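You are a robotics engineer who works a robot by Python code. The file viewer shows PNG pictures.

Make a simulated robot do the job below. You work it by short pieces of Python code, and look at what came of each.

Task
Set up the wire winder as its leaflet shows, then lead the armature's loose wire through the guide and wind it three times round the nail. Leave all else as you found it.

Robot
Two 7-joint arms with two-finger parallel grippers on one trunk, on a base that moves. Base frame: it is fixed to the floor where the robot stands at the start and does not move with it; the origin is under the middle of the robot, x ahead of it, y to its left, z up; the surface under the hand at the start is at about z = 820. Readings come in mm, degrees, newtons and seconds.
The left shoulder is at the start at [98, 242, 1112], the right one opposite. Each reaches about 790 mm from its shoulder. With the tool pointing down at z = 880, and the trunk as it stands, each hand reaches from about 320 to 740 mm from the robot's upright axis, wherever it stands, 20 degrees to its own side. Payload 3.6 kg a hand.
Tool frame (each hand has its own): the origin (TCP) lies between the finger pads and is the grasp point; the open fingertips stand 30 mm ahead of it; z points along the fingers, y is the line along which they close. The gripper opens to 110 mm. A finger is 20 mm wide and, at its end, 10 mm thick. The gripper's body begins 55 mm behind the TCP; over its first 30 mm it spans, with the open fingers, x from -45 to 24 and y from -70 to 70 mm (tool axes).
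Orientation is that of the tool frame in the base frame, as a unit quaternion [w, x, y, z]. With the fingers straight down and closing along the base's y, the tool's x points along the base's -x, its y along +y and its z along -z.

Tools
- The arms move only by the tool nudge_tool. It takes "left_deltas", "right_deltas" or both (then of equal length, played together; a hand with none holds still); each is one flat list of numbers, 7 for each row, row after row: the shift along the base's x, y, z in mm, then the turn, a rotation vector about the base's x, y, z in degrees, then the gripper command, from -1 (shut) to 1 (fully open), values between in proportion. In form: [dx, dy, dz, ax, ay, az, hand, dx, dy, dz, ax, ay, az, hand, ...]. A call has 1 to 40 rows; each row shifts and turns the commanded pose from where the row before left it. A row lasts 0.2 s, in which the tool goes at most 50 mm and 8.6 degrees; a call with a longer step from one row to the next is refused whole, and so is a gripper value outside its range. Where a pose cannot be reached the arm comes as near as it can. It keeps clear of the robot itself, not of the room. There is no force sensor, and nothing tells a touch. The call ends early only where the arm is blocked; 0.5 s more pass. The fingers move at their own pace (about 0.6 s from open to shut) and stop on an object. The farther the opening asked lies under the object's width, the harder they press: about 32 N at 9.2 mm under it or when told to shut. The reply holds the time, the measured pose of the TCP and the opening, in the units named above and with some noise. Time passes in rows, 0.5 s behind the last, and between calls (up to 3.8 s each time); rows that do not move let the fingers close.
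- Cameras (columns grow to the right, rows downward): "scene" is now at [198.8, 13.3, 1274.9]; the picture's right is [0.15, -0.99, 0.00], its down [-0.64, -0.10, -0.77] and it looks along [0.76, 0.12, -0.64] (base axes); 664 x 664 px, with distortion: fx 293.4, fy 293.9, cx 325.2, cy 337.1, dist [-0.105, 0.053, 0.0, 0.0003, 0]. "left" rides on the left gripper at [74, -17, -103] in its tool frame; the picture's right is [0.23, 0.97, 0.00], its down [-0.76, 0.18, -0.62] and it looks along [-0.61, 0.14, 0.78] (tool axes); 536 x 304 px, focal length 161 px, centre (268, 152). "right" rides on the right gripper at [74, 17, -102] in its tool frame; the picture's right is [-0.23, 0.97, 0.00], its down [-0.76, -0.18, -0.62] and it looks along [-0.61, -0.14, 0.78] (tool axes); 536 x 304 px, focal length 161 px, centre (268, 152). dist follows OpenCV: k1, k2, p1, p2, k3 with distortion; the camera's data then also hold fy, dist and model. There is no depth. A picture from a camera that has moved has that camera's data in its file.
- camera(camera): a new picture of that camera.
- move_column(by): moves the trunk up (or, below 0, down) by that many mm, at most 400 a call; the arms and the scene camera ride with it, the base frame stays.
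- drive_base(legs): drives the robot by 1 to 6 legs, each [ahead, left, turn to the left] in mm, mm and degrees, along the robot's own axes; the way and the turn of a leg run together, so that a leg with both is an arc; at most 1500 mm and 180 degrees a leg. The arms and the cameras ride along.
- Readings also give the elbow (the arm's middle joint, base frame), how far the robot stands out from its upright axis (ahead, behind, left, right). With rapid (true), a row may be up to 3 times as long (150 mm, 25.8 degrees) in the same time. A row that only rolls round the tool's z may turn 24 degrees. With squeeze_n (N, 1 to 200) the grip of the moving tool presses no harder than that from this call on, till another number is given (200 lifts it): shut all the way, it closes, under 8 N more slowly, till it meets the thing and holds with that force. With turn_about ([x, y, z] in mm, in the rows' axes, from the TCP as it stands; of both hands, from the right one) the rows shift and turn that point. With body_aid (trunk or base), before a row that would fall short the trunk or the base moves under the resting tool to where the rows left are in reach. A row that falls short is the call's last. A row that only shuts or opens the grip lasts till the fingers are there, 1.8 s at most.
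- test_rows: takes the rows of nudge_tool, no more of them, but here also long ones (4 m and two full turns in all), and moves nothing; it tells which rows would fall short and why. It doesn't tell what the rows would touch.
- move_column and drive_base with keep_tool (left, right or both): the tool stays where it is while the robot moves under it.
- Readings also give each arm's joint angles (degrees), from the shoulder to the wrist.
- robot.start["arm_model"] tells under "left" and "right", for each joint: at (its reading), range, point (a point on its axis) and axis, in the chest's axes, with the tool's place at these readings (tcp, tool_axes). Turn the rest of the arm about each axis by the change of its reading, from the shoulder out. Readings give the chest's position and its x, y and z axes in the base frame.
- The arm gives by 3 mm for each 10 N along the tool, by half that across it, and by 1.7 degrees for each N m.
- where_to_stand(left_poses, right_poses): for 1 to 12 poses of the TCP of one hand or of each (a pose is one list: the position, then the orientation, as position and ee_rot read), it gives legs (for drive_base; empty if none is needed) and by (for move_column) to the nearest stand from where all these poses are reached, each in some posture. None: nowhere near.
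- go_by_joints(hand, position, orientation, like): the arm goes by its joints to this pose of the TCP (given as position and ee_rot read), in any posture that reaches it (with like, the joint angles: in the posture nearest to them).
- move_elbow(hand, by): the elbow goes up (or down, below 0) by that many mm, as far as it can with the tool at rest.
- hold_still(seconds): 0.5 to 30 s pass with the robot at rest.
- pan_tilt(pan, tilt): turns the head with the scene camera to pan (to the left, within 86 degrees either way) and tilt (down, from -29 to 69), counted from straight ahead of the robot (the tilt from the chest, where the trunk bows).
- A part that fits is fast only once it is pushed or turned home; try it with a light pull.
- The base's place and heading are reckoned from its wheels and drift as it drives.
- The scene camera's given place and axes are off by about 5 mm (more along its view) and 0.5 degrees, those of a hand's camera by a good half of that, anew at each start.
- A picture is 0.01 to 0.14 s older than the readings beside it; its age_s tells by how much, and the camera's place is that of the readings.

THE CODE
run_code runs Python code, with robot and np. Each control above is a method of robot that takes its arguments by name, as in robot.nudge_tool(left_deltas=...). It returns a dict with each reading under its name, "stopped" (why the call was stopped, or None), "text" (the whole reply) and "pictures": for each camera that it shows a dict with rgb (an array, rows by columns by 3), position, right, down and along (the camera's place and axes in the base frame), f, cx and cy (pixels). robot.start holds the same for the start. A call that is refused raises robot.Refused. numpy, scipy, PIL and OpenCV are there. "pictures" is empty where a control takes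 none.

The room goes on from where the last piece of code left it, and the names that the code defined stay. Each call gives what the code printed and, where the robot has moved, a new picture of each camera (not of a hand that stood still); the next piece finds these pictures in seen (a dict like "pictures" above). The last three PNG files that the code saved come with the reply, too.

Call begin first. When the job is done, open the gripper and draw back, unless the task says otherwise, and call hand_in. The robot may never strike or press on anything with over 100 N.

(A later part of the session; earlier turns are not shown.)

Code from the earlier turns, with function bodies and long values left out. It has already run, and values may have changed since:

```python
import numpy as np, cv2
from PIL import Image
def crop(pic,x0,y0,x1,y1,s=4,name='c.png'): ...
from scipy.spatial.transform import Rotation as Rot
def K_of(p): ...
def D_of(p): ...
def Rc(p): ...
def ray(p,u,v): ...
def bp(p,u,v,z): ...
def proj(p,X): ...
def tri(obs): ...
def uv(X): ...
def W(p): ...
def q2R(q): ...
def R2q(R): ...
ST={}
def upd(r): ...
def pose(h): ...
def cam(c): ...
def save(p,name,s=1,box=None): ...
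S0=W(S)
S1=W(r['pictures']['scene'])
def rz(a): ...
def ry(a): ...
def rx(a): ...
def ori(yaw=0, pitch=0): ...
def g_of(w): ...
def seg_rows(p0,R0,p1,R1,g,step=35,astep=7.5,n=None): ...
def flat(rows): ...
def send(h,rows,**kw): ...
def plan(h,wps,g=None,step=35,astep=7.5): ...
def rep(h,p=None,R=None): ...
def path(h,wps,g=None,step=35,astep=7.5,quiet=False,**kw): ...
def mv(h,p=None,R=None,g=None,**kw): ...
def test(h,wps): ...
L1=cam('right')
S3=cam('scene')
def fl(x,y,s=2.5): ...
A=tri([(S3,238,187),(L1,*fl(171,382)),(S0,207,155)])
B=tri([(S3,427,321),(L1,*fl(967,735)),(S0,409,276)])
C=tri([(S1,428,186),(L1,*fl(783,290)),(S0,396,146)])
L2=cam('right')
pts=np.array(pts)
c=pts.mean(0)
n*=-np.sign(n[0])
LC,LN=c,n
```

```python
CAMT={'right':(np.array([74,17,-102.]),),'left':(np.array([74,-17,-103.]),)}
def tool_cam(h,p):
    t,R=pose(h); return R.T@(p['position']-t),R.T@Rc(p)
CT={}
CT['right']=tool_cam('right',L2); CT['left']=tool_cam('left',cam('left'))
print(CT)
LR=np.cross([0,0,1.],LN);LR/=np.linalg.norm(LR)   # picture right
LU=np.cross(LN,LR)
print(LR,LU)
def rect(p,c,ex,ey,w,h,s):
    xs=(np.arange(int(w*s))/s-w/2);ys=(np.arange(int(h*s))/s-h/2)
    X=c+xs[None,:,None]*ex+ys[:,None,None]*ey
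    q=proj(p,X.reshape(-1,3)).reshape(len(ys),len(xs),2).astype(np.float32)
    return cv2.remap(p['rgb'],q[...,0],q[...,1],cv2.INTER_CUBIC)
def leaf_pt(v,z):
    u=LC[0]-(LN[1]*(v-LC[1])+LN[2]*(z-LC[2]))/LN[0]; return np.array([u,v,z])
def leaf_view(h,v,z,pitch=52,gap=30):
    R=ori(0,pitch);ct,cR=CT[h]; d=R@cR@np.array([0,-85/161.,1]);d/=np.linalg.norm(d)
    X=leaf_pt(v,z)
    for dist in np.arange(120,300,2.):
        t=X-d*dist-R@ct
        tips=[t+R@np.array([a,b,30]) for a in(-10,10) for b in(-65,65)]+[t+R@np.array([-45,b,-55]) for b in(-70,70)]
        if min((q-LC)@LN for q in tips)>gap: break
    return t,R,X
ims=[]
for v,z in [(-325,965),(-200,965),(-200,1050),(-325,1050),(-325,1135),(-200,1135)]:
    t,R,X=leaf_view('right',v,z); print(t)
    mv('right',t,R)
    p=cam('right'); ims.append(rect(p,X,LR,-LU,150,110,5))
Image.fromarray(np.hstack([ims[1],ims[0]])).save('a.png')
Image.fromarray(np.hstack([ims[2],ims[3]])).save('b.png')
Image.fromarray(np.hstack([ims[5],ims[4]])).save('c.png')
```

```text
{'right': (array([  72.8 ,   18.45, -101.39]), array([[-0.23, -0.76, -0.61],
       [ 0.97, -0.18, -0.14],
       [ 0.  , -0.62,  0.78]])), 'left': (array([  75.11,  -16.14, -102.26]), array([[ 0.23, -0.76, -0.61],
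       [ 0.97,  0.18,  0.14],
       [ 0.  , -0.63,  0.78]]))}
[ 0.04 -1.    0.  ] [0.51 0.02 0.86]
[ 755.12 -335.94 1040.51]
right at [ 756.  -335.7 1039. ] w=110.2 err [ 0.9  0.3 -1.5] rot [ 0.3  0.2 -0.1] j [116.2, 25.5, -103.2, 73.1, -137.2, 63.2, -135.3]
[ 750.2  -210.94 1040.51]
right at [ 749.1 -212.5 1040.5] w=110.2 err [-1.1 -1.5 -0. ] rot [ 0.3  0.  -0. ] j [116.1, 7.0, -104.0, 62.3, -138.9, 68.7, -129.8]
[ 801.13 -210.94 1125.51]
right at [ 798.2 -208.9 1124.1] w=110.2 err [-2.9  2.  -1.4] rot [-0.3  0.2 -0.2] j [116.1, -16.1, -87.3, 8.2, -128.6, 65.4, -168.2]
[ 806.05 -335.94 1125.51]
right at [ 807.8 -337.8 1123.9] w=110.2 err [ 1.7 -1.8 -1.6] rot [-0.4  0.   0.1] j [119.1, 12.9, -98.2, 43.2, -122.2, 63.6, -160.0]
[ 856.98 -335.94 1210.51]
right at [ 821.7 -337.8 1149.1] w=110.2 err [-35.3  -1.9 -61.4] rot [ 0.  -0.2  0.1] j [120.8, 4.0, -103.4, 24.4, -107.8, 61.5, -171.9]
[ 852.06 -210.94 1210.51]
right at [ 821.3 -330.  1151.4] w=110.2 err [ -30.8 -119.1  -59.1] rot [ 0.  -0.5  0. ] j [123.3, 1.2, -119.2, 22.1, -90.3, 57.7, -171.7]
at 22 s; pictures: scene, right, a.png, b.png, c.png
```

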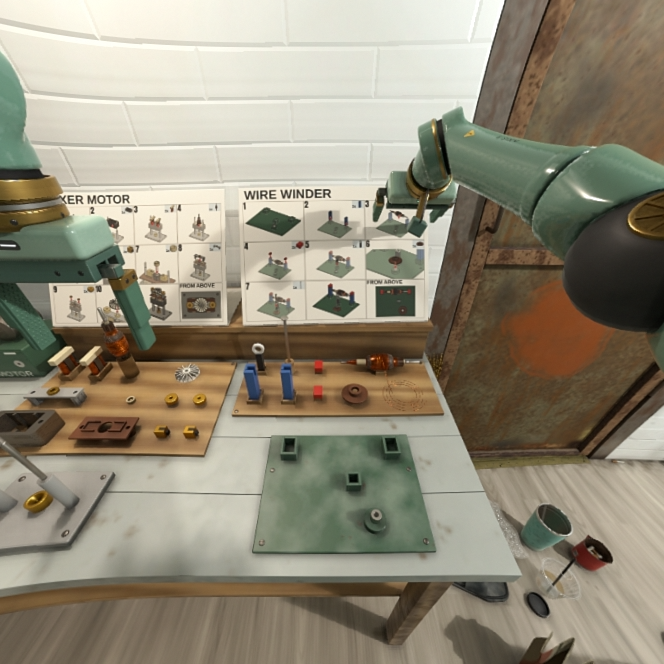

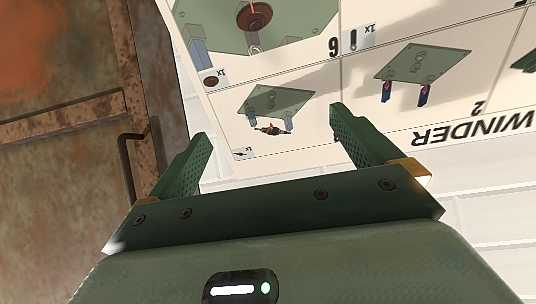

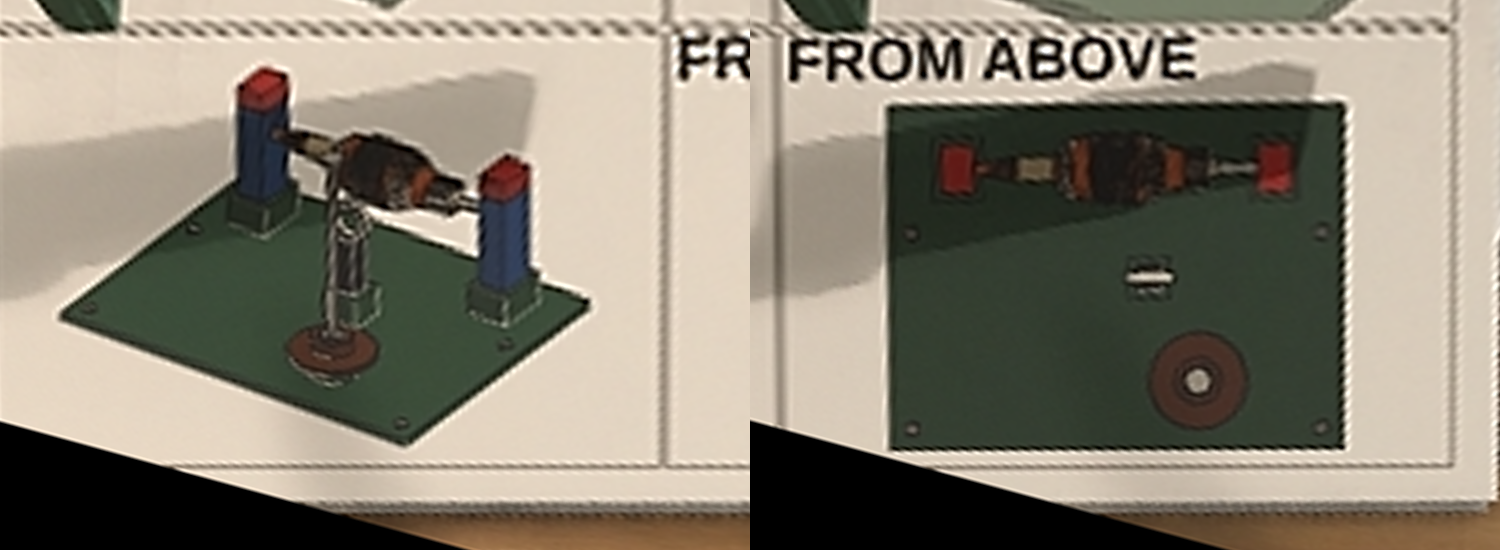

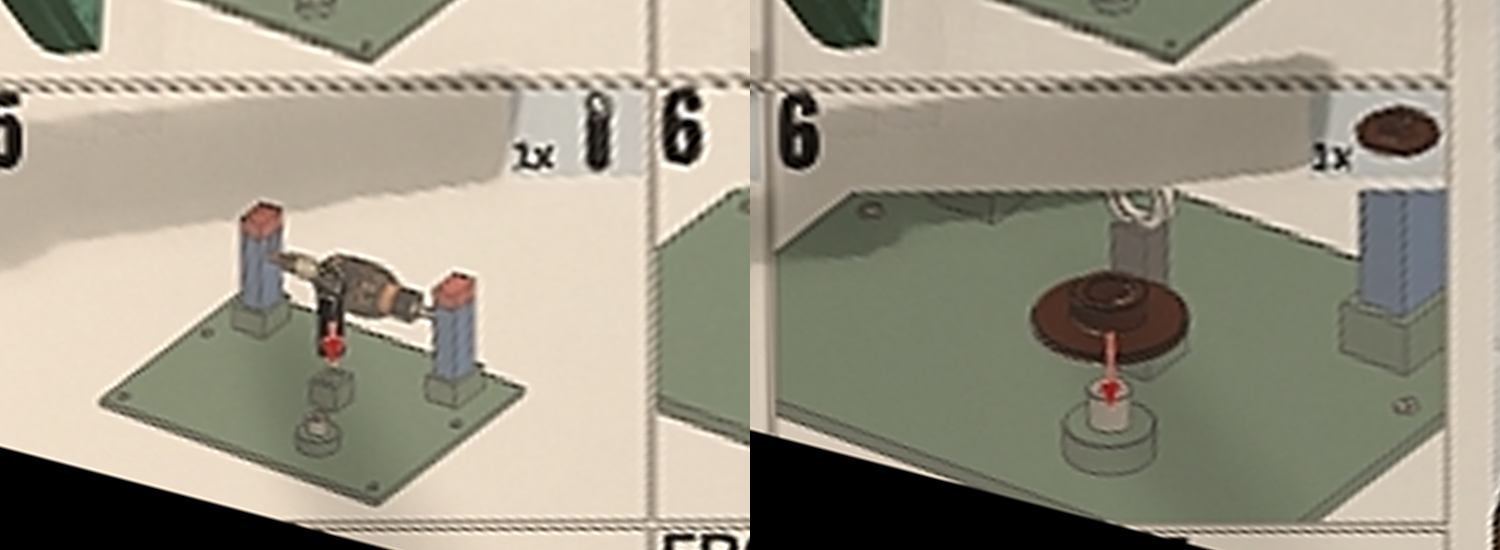

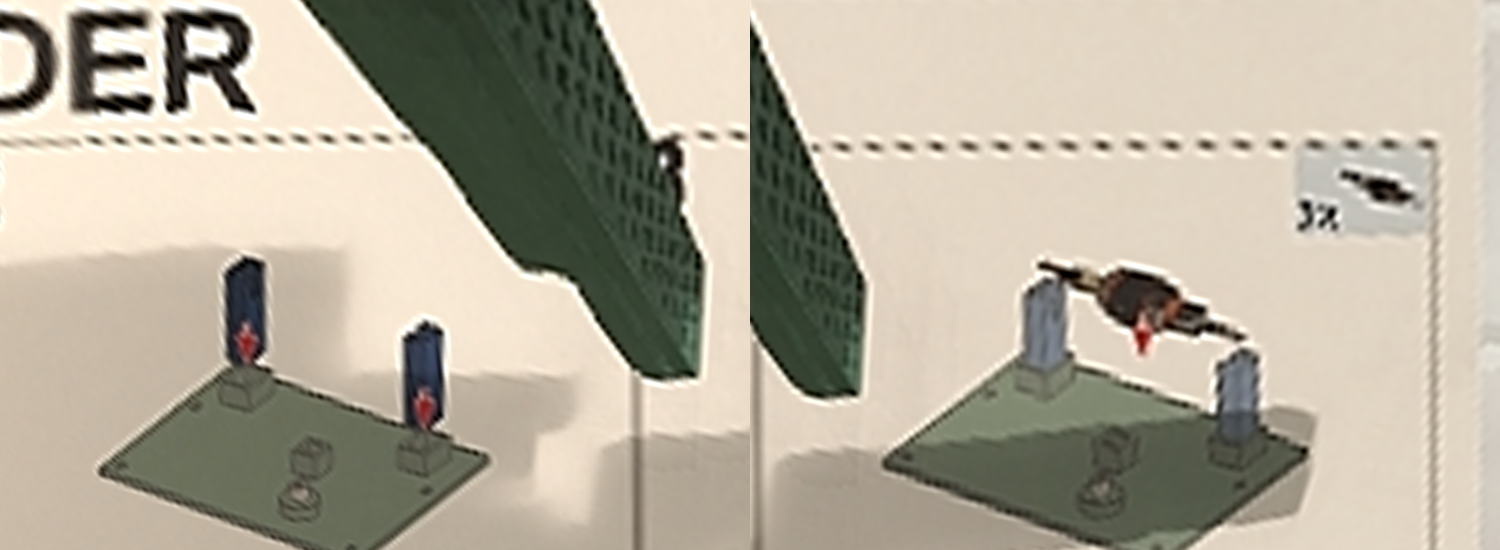

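```python
path('right',[([700,-330,1120],None),([620,-330,1060],ori(0,10))])
A=[];B=[];C=[];E=[]
for i in range(12):
    upd(robot.hold_still(seconds=0.5)); t,R=pose('right'); A.append(t); B.append(Rot.from_matrix(R@ori(0,10).T).as_rotvec(degrees=True))
    p=cam('right'); C.append(p['position']); E.append(Rot.from_matrix(Rc(p)@(ori(0,10)@CT['right'][1]).T).as_rotvec(degrees=True))
print(np.array(A));print(np.array(B));print(np.array(C));print(np.array(E))
save(p['rgb'][::-1,::-1].copy(),'a.png',2.5)
```

```text
right at [ 618.5 -328.6 1059.7] w=110.2 err [-1.5  1.4 -0.3] rot [0.2 0.1 0.2] j [137.6, 20.2, -124.5, 73.9, -85.1, 88.6, -164.2]
[[ 618.52 -328.46 1059.7 ]
 [ 618.52 -328.46 1059.7 ]
 [ 618.52 -328.46 1059.7 ]
 [ 618.52 -328.46 1059.7 ]
 [ 618.52 -328.46 1059.7 ]
 [ 618.52 -328.46 1059.7 ]
 [ 618.52 -328.46 1059.7 ]
 [ 618.52 -328.46 1059.7 ]
 [ 618.52 -328.46 1059.7 ]
 [ 618.52 -328.46 1059.7 ]
 [ 618.52 -328.46 1059.7 ]
 [ 618.52 -328.46 1059.7 ]]
[[0.21 0.14 0.18]
 [0.21 0.14 0.18]
 [0.21 0.14 0.18]
 [0.21 0.14 0.18]
 [0.21 0.14 0.18]
 [0.21 0.14 0.18]
 [0.21 0.14 0.18]
 [0.21 0.14 0.18]
 [0.21 0.14 0.18]
 [0.21 0.14 0.18]
 [0.21 0.14 0.18]
 [0.21 0.14 0.18]]
[[ 528.2  -311.84 1148.1 ]
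 [ 528.2  -311.84 1148.1 ]
 [ 528.2  -311.84 1148.1 ]
 [ 528.2  -311.84 1148.1 ]
 [ 528.2  -311.84 1148.1 ]
 [ 528.2  -311.84 1148.1 ]
 [ 528.2  -311.84 1148.1 ]
 [ 528.2  -311.84 1148.1 ]
 [ 528.2  -311.84 1148.1 ]
 [ 528.2  -311.84 1148.1 ]
 [ 528.2  -311.84 1148.1 ]
 [ 528.2  -311.84 1148.1 ]]
[[0.25 0.17 0.08]
 [0.25 0.16 0.08]
 [0.25 0.16 0.08]
 [0.26 0.16 0.07]
 [0.25 0.16 0.08]
 [0.25 0.16 0.08]
 [0.25 0.16 0.08]
 [0.25 0.16 0.08]
 [0.26 0.16 0.08]
 [0.25 0.16 0.08]
 [0.26 0.16 0.08]
 [0.25 0.16 0.08]]
at 31 s; pictures: scene, right, a.png
```

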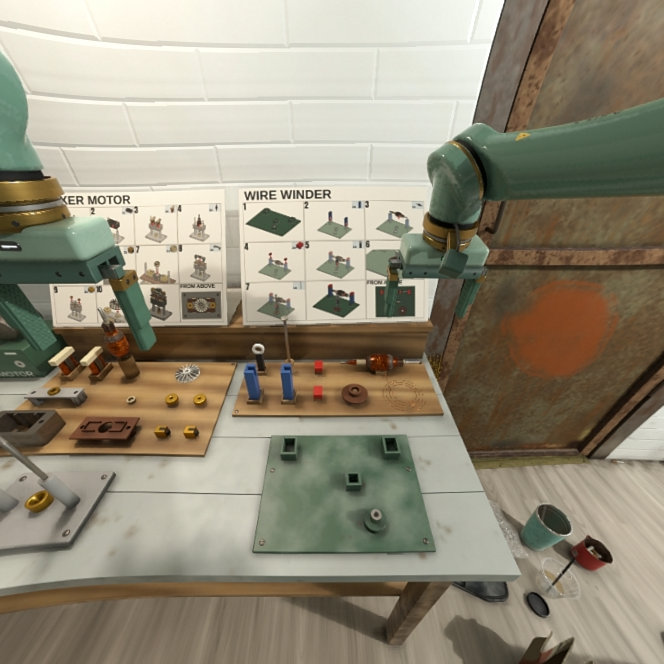

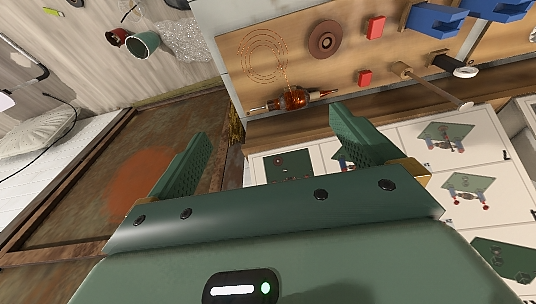

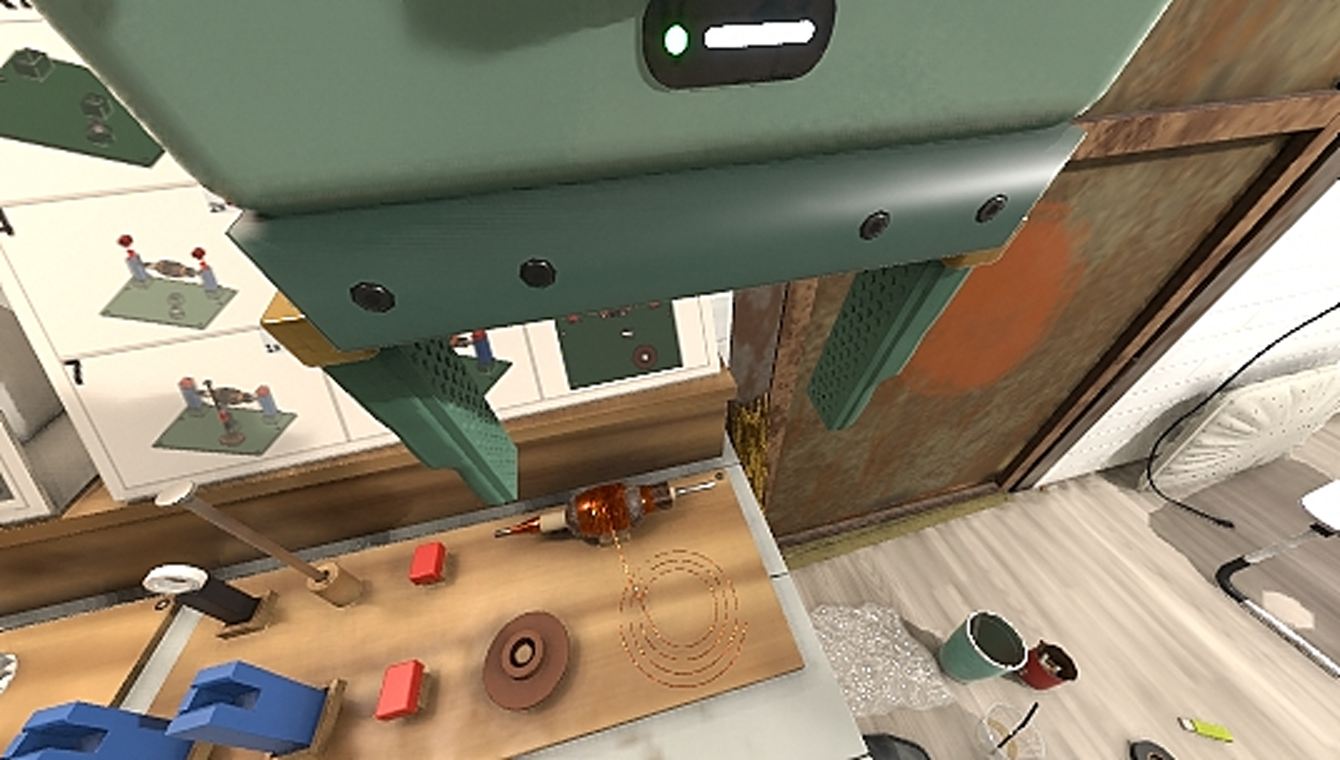

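```python
VW={'right':[],'left':[]}
def snap(h,keep=True):
    p=cam(h); p['tool']=pose(h); p['w']=ST[h+'_grip_width']
    if keep: VW[h].append(p)
    return p
def look_pose(h,X,R,dist,px=(268,70)):
    ct,cR=CT[h]; d=R@cR@np.array([(px[0]-268)/160.8,(px[1]-152)/160.8,1]);d/=np.linalg.norm(d)
    return np.array(X,float)-d*dist-R@ct
PC=np.array([442,-197,825.])
for yaw,pit,roll,dist in [(0,0,0,260),(35,0,0,260),(70,-5,0,250),(100,-10,0,250),(45,15,0,250),(0,-15,0,230),(-25,0,0,250)]:
    R=ori(yaw,pit)
    t=look_pose('right',PC,R,dist)
    mv('right',t,R)
    p=snap('right'); c,cR=tool_cam('right',p); print(c,Rot.from_matrix(cR@CT['right'][1].T).as_rotvec(degrees=True))
def sheet(ps,name,cols=3,s=1):
    ims=[p['rgb'] if isinstance(p,dict) else p for p in ps]
    while len(ims)%cols: ims.append(np.zeros_like(ims[0]))
    im=np.vstack([np.hstack(ims[i:i+cols]) for i in range(0,len(ims),cols)])
    save(im,name,s)
sheet(VW['right'],'a.png')
```

```text
right at [ 464.3 -202.7  979.9] w=110.2 err [-0.1  0.8  1.5] rot [-0.4 -0.2 -0.3] j [134.2, 13.1, -116.7, 101.1, -84.7, 81.1, -128.1]
[  73.96   17.03 -100.82] [-0.11 -0.05 -0.11]
right at [ 464.6 -190.3  977.7] w=110.2 err [ 0.5 -0.9 -0.7] rot [ 0.2 -0.1  0.4] j [132.8, 11.7, -115.4, 99.5, -85.2, 81.6, -163.3]
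[  73.7    15.32 -102.03] [-0.15 -0.09 -0.14]
right at [ 463.6 -184.8  975.8] w=110.2 err [  2.6 -20.    9.9] rot [  3.1  -2.1 -26.1] j [129.8, 10.4, -113.4, 97.3, -88.2, 85.2, -172.2]
[  72.99   16.93 -101.4 ] [ 0.06 -0.14  0.06]
right at [ 463.5 -185.8  975.7] w=110.2 err [ 23.2 -38.1  13.5] rot [  8.5  -2.9 -55.4] j [129.9, 10.5, -113.4, 97.5, -88.1, 85.2, -172.7]
[  72.86   17.96 -103.36] [-0.07 -0.14  0.23]
right at [ 437.9 -212.3  969. ] w=110.2 err [ 0.7 -0.8 -1. ] rot [-0.  -0.1 -0.3] j [132.0, 23.6, -114.0, 119.8, -101.2, 67.2, -151.1]
[  72.46   17.66 -101.31] [ 0.12 -0.09 -0.01]
right at [ 499.9 -203.5  938.2] w=110.2 err [-1.5  1.3  0.7] rot [-0.   0.3 -0.1] j [121.3, 8.1, -117.7, 78.3, -80.0, 94.2, -150.6]
[  71.59   17.42 -103.05] [-0.08 -0.13  0.04]
right at [ 462.  -213.7  968.2] w=110.2 err [ 0.8 -0.1 -0.4] rot [ 0.1 -0.4  0.1] j [131.4, 15.5, -116.1, 103.4, -88.5, 80.6, -101.7]
[  72.6    17.31 -101.96] [-0.11 -0.13  0.09]
at 41 s; pictures: scene, right, a.png
```

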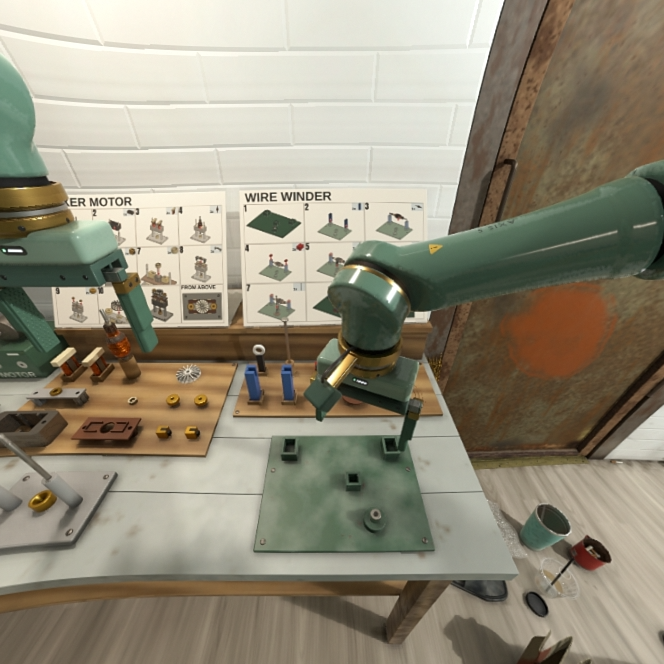

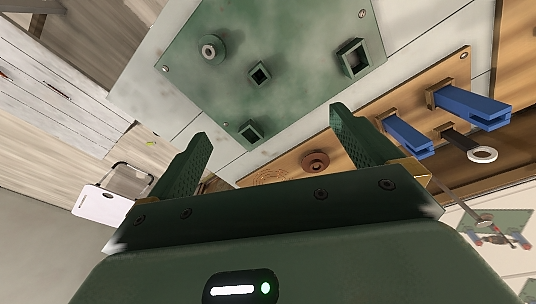

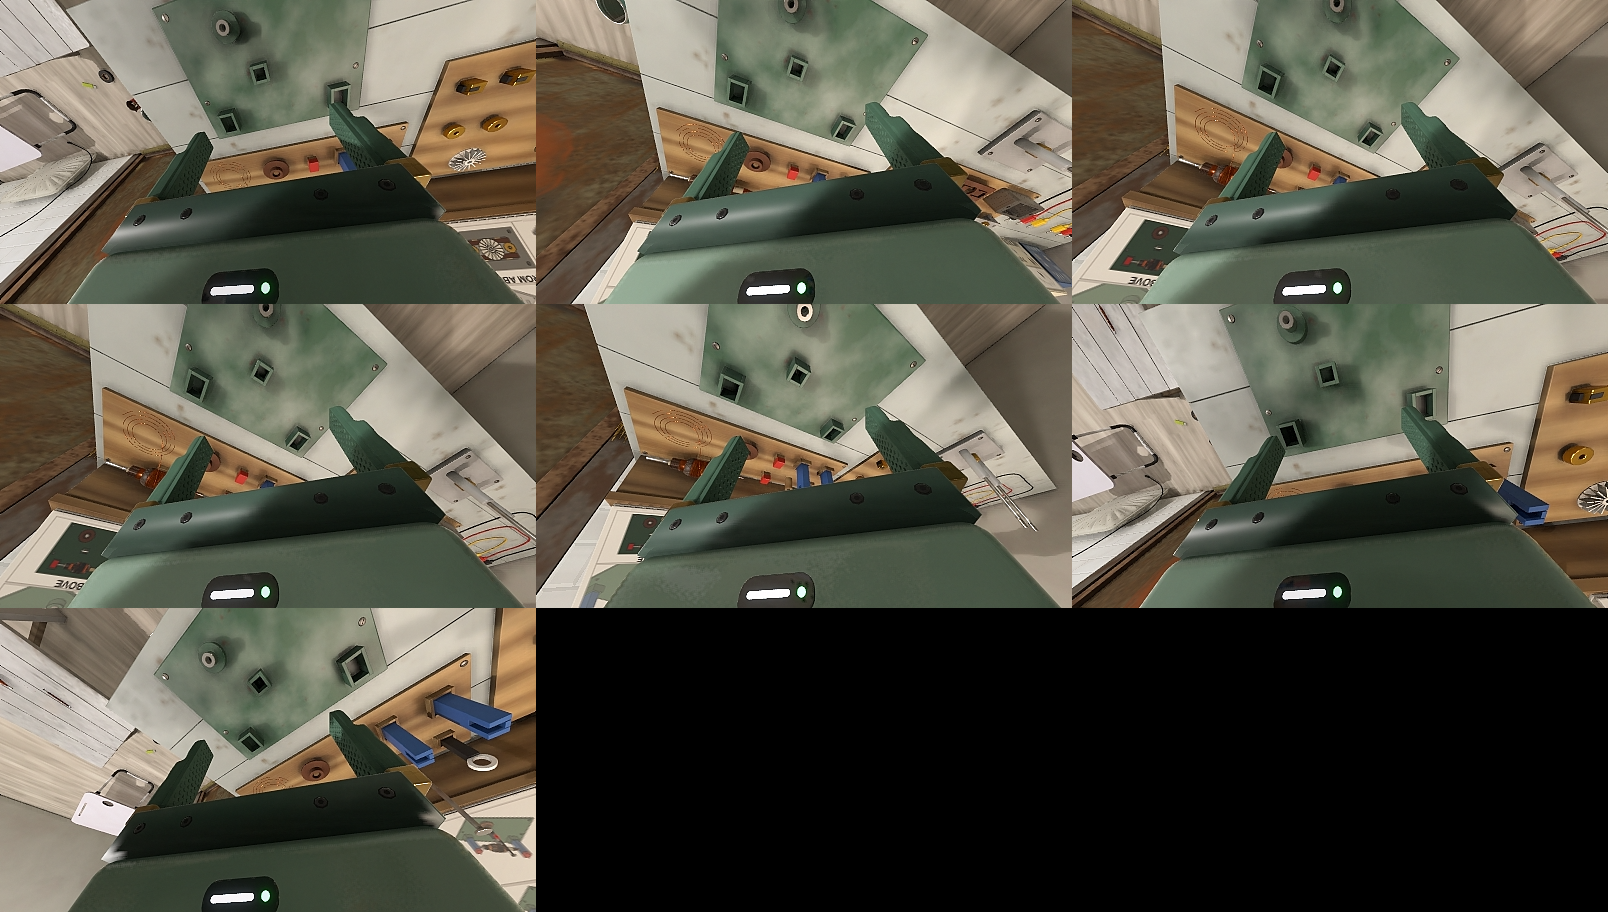

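```python
for yaw,pit,dist in [(-60,0,250),(-90,10,250),(-130,0,250),(-180,0,260),(-180,-20,250),(-130,-15,250),(-90,-15,240)]:
    R=ori(yaw,pit)
    t=look_pose('right',PC,R,dist,(268,80))
    t[2]=max(t[2],960)
    mv('right',t,R)
    p=snap('right'); c,cR=tool_cam('right',p); print(c,Rot.from_matrix(cR@CT['right'][1].T).as_rotvec(degrees=True))
sheet(VW['right'][7:],'a.png')
```

```text
right at [ 444.2 -210.4  965.5] w=110.2 err [-0.4 -0.7 -0.3] rot [-0.1  0.1 -0.1] j [131.7, 14.7, -116.4, 106.0, -87.8, 79.0, -63.3]
[  75.21   18.73 -101.99] [-0.05  0.   -0.03]
right at [ 439.  -183.6  966.5] w=110.2 err [1.1 1.1 0.7] rot [ 0.1  0.  -0.3] j [133.5, 3.3, -117.9, 98.6, -86.5, 87.2, -34.8]
[  74.69   17.85 -102.59] [-0.07 -0.16  0.15]
right at [ 431. -202.  966.] w=110.2 err [0.1 1.9 0.2] rot [-0.2  0.2  0.3] j [132.3, 14.2, -115.9, 108.3, -87.4, 78.1, 9.3]
[  72.28   18.93 -102.33] [ 0.05  0.03 -0.  ]
right at [ 433.4 -195.1  975.7] w=110.2 err [ 1.3 -1.7  0.2] rot [ 0.   0.1 -0. ] j [134.5, 12.5, -116.0, 106.6, -84.6, 78.1, 58.6]
[  73.59   16.76 -102.05] [-0.13 -0.05  0.18]
right at [ 381.  -192.2  960.9] w=110.2 err [-1.2  0.8  0.9] rot [-0.  -0.4 -0.1] j [142.6, 6.8, -117.3, 128.9, -108.0, 69.0, 97.9]
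[  73.77   17.78 -102.19] [-0.22  0.02  0.03]
right at [ 409.  -232.3  960.4] w=110.2 err [ 1.2 -0.9  0.4] rot [-0.4  0.2  0.4] j [139.7, 23.8, -123.9, 127.3, -95.9, 54.8, 29.3]
[  72.15   16.86 -101.7 ] [-0.08  0.07  0.08]
right at [ 435.6 -245.   959.6] w=110.2 err [-1.7  0.2 -0.4] rot [ 0.1  0.3 -0.1] j [134.0, 30.1, -120.4, 117.3, -82.3, 61.6, -33.2]
[  74.49   17.6  -102.1 ] [-0.16 -0.21  0.06]
at 51 s; pictures: scene, right, a.png
```

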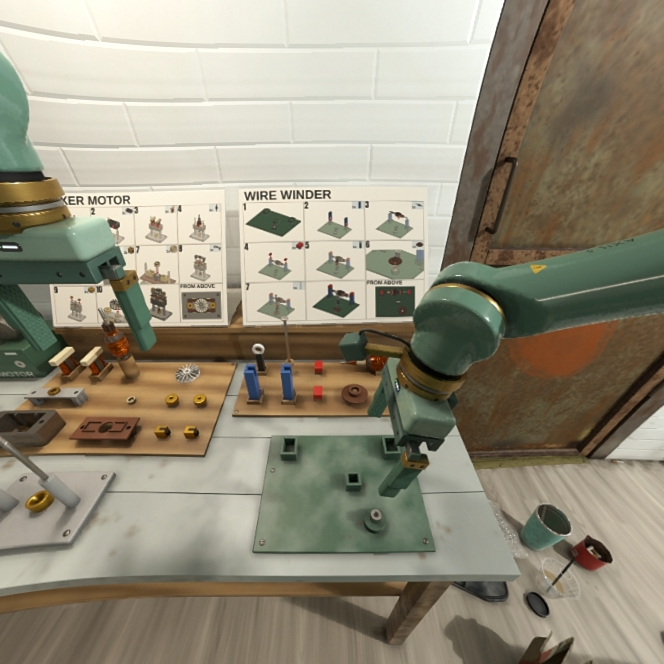

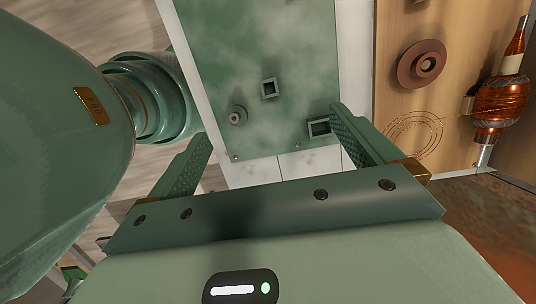

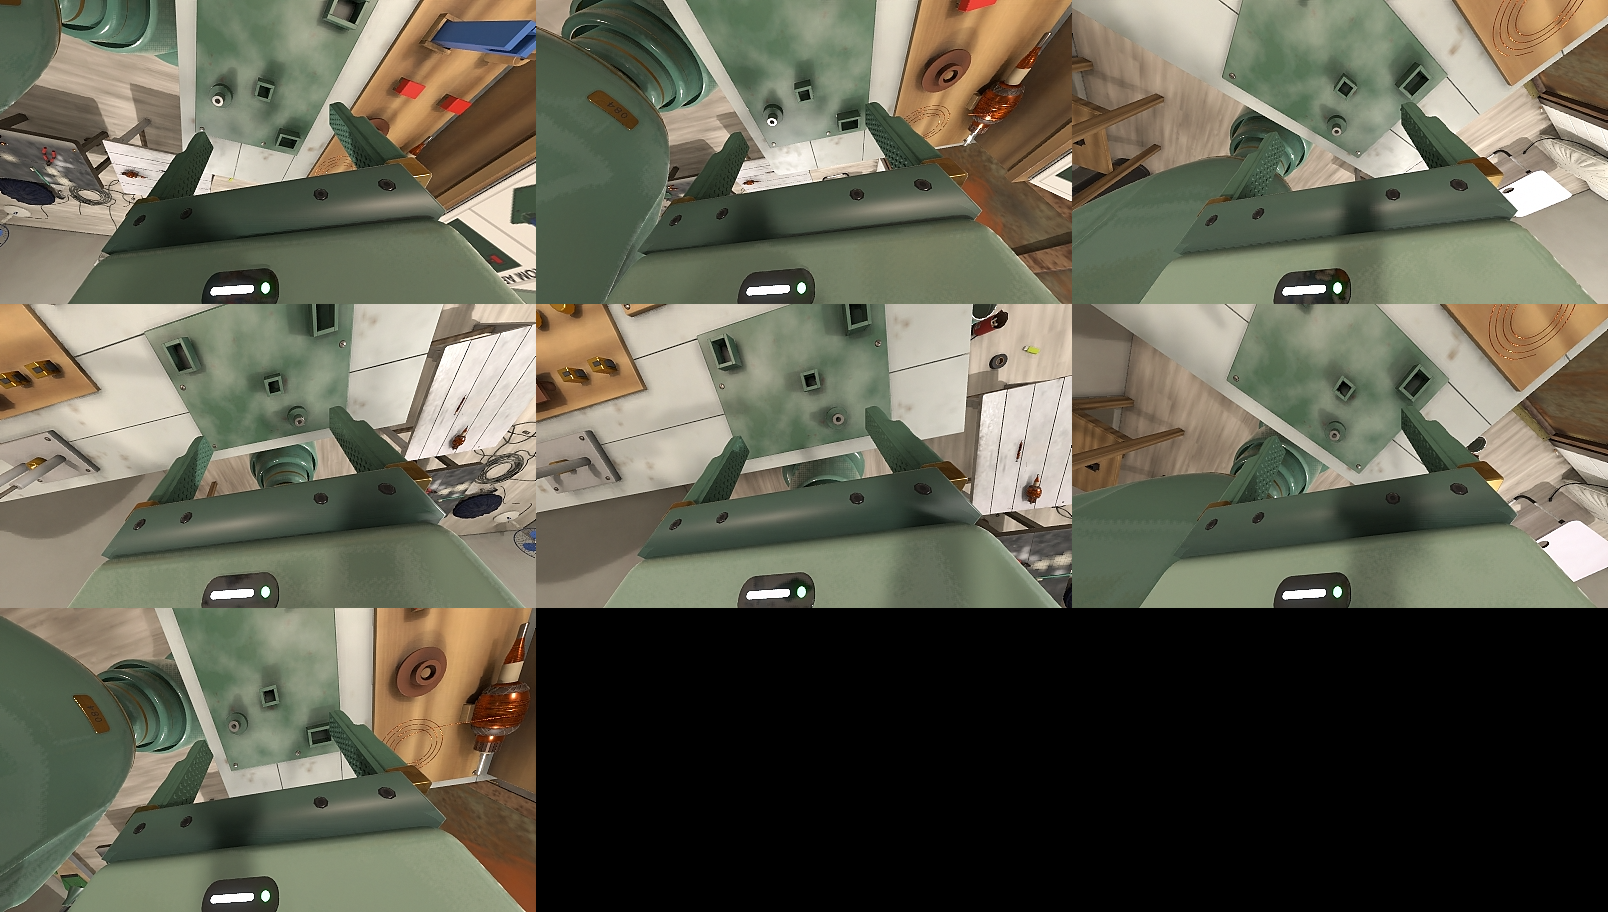

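```python
EX=np.array([0,-1.,0]);EY=np.array([-1.,0,0])  # top view: right=-v, down=-u
def top(p,c,w,h,s): return rect(p,np.array(c,float),EX,EY,w,h,s)
ims=[top(p,[442,-197,825],300,240,1.3) for p in VW['right']]
sheet(ims,'a.png',4)
print(np.mean([tool_cam('right',p)[0] if 0 else p['tool'][1].T@(p['position']-p['tool'][0]) for p in VW['right']],0))
```

```text
[  73.31   17.44 -102.06]
at 51 s; pictures: a.png
```

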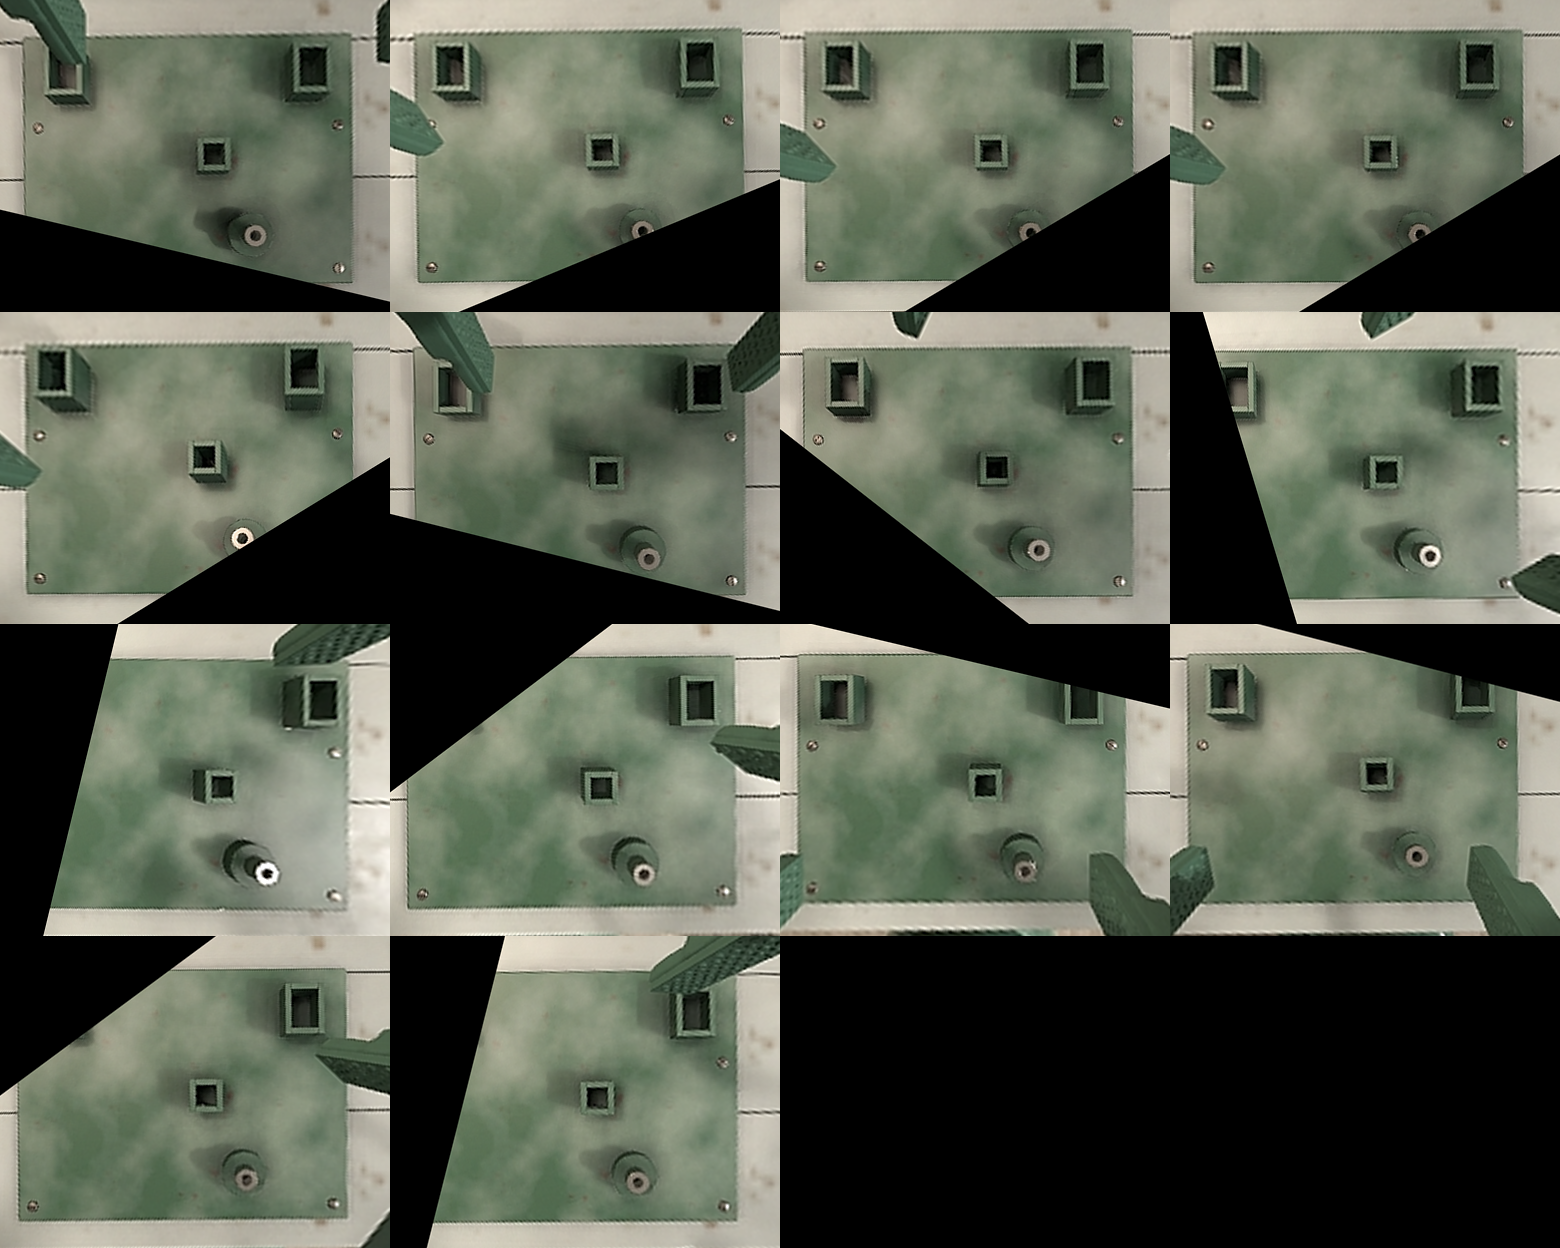

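```python
from scipy.optimize import least_squares
from scipy import ndimage as ndi
def gmask(h):
    m=np.zeros((304,536),np.uint8)
    if h=='right':
        poly=[(60,304),(100,250),(130,200),(195,128),(208,128),(216,150),(203,192),(356,166),(326,125),(326,100),(344,98),(372,118),(412,152),(436,175),(434,195),(450,212),(515,304)]
    else:
        poly=[(536-x,y) for x,y in [(60,304),(100,250),(130,200),(195,128),(208,128),(216,150),(203,192),(356,166),(326,125),(326,100),(344,98),(372,118),(412,152),(436,175),(434,195),(450,212),(515,304)]]
    cv2.fillPoly(m,[np.array(poly,np.int32)],1); return cv2.dilate(m,np.ones((9,9),np.uint8))
GM={h:gmask(h) for h in('left','right')}
def vis(p,X,h,m=6):
    if (np.array(X)-p['position'])@p['along']<20: return False
    u,v=proj(p,X)
    return m<u<536-m and m<v<304-m and not GM[h][int(v),int(u)]
def blob(p,X,rad,search=7,s=4):
    w=2*(rad+search)+4
    im=top(p,X,w,w,s).astype(float)
    sc=(im[...,0]-im[...,1])/(im.sum(2)/3+25)
    sc=np.clip(sc,-0.12,0.06)
    yy,xx=np.mgrid[-int((rad+2)*s):int((rad+2)*s)+1,-int((rad+2)*s):int((rad+2)*s)+1]/s
    rr=np.hypot(xx,yy); k=(rr<rad)/np.sum(rr<rad)-((rr>=rad)&(rr<rad+2))/np.sum((rr>=rad)&(rr<rad+2))
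    c=cv2.filter2D(sc,-1,k)
    n=c.shape[0]; m=int((rad+2)*s); c[:m]=c[-m:]=-9;c[:,:m]=c[:,-m:]=-9
    j,i=np.unravel_index(np.argmax(c),c.shape)
    Y=np.array(X,float)+(i/s-w/2)*EX+(j/s-w/2)*EY
    return Y,c[j,i]
F0={'s1':([467,-79,826],4),'s2':([467,-306,826],4),'s3':([356,-79,826],4),'s4':([356,-306,826],4),'nh':([381,-236,853],7)}
print(tri([(VW['right'][0],223,28),(VW['right'][6],208,50),(VW['right'][8],236,122),(VW['right'][10],298,117)]))
```

```text
(array([ 382.07, -235.06,  849.22]), [array([ 1.2, -1. ]), array([2.2, 0.4]), array([ 1.1, -0.8]), array([2.6, 1.9])])
at 51 s; pictures: none, as the robot has not moved
```

```python
F0['nh']=([382,-235,850],7)
HE={'right':np.zeros(6),'left':np.zeros(6)}   # correction in camera frame: dt(mm), rot(deg)
def corr(p,x):
    q=dict(p); R=Rc(p); q['position']=p['position']+R@x[:3]; R=R@Rot.from_rotvec(x[3:6],degrees=True).as_matrix()
    q['right'],q['down'],q['along']=R.T; return q
def calib(h,views,F,fixF=False,iters=3):
    x=HE[h].copy(); F={k:(np.array(v[0],float),v[1]) for k,v in F.items()}; names=list(F)
    for it in range(iters):
        obs=[]
        for i,p in enumerate(views):
            q=corr(p,x)
            for k in names:
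                X,rad=F[k]
                if vis(q,X,h):
                    Y,sc=blob(q,X,rad,7 if it==0 else 3)
                    if sc>0.03: obs.append((i,k,proj(q,Y)))
        def res(z):
            Q=[corr(p,z[:6]) for p in views]
            r=[proj(Q[i],(F[k][0] if fixF else z[6+3*names.index(k):9+3*names.index(k)]))-uv_ for i,k,uv_ in obs]
            return np.concatenate(r+[z[:3]/10,z[3:6]/1.0])
        z0=np.concatenate([x]+([] if fixF else [F[k][0] for k in names]))
        s=least_squares(res,z0,loss='soft_l1',f_scale=0.4)
        x=s.x[:6]
        if not fixF:
            for j,k in enumerate(names): F[k]=(s.x[6+3*j:9+3*j],F[k][1])
        r=s.fun[:-6].reshape(-1,2)
        print(len(obs),'rms',np.sqrt((r**2).mean()),'med',np.median(np.abs(r)),x)
    cov=np.linalg.inv(s.jac.T@s.jac)*0.3**2; print('sd',np.sqrt(np.diag(cov))[:9])
    for i in range(len(views)): print(i,[(k,tuple(r[j].round(1))) for j,(ii,k,_) in enumerate(obs) if ii==i])
    return x,F,obs
xr,F1,obs=calib('right',VW['right'],F0)
print(F1)
```

```text
42 rms 0.439901363066832 med 0.2747628058940421 [ 3.12  3.57 -1.64  0.26 -0.02 -0.08]
43 rms 0.4416016614157545 med 0.2552176991804487 [ 3.75  3.54 -1.8   0.23 -0.08 -0.21]
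43 rms 0.44092089118403505 med 0.23248066539059664 [ 3.7   3.73 -1.95  0.25 -0.08 -0.2 ]
sd [0.63 1.46 2.37 0.18 0.19 0.25 0.71 1.44 1.02]
0 [('s1', (np.float64(-0.3), np.float64(0.8))), ('s2', (np.float64(-0.2), np.float64(0.4))), ('s4', (np.float64(-0.9), np.float64(0.4))), ('nh', (np.float64(-1.0), np.float64(1.0)))]
1 [('s2', (np.float64(0.0), np.float64(-1.2))), ('s3', (np.float64(0.8), np.float64(0.1)))]
2 [('s1', (np.float64(-0.0), np.float64(0.0))), ('s2', (np.float64(-0.2), np.float64(-0.4))), ('s3', (np.float64(0.1), np.float64(-0.3)))]
3 [('s1', (np.float64(-0.5), np.float64(-0.1))), ('s2', (np.float64(-0.3), np.float64(0.2))), ('s3', (np.float64(-0.9), np.float64(-0.3)))]
4 [('s1', (np.float64(-0.2), np.float64(0.0))), ('s2', (np.float64(-0.1), np.float64(0.4))), ('s3', (np.float64(0.0), np.float64(0.2))), ('nh', (np.float64(0.5), np.float64(-0.3)))]
5 [('s1', (np.float64(-0.0), np.float64(0.1))), ('s2', (np.float64(0.4), np.float64(-0.9))), ('s4', (np.float64(0.8), np.float64(-0.2))), ('nh', (np.float64(0.5), np.float64(-0.1)))]
6 [('s1', (np.float64(0.3), np.float64(-0.7))), ('s2', (np.float64(0.2), np.float64(-0.2))), ('s4', (np.float64(-0.0), np.float64(-0.2))), ('nh', (np.float64(-0.3), np.float64(0.0)))]
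7 [('s2', (np.float64(0.4), np.float64(0.8))), ('nh', (np.float64(0.1), np.float64(0.8)))]
8 [('s2', (np.float64(0.7), np.float64(-0.3))), ('nh', (np.float64(0.3), np.float64(0.2)))]
9 [('s3', (np.float64(0.6), np.float64(-0.1))), ('s4', (np.float64(0.1), np.float64(0.2))), ('nh', (np.float64(-0.2), np.float64(-0.2)))]
10 [('s1', (np.float64(0.1), np.float64(0.1))), ('s2', (np.float64(0.1), np.float64(0.1))), ('nh', (np.float64(-0.0), np.float64(-0.2)))]
11 [('s1', (np.float64(-0.0), np.float64(0.4))), ('s2', (np.float64(-0.5), np.float64(0.6))), ('nh', (np.float64(-0.3), np.float64(0.4)))]
12 [('s3', (np.float64(-0.1), np.float64(-0.8))), ('s4', (np.float64(-0.2), np.float64(-0.3))), ('nh', (np.float64(-0.3), np.float64(-0.9)))]
13 [('s2', (np.float64(0.1), np.float64(0.0))), ('s4', (np.float64(0.2), np.float64(0.2))), ('nh', (np.float64(0.1), np.float64(0.2)))]
{'s1': (array([466.82, -72.03, 825.09]), 4), 's2': (array([ 467.93, -304.27,  829.32]), 4), 's3': (array([355.69, -74.82, 828.48]), 4), 's4': (array([ 357.19, -306.79,  826.88]), 4), 'nh': (array([ 384.18, -235.31,  852.45]), 7)}
at 51 s; pictures: none, as the robot has not moved
```

```python
HE['right']=xr
ims=[]
for i in (0,6,10,13):
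    q=corr(VW['right'][i],xr)
    ims+= [top(q,[508,-93,845],60,60,6),top(q,[508,-283,845],60,60,6),top(q,[445,-210,845],60,60,6),top(q,[384,-235,852],60,60,6)]
sheet(ims,'a.png',4)
save(VW['right'][0],'b.png',5,(140,80,420,220))
```

```text
at 51 s; pictures: a.png, b.png
```

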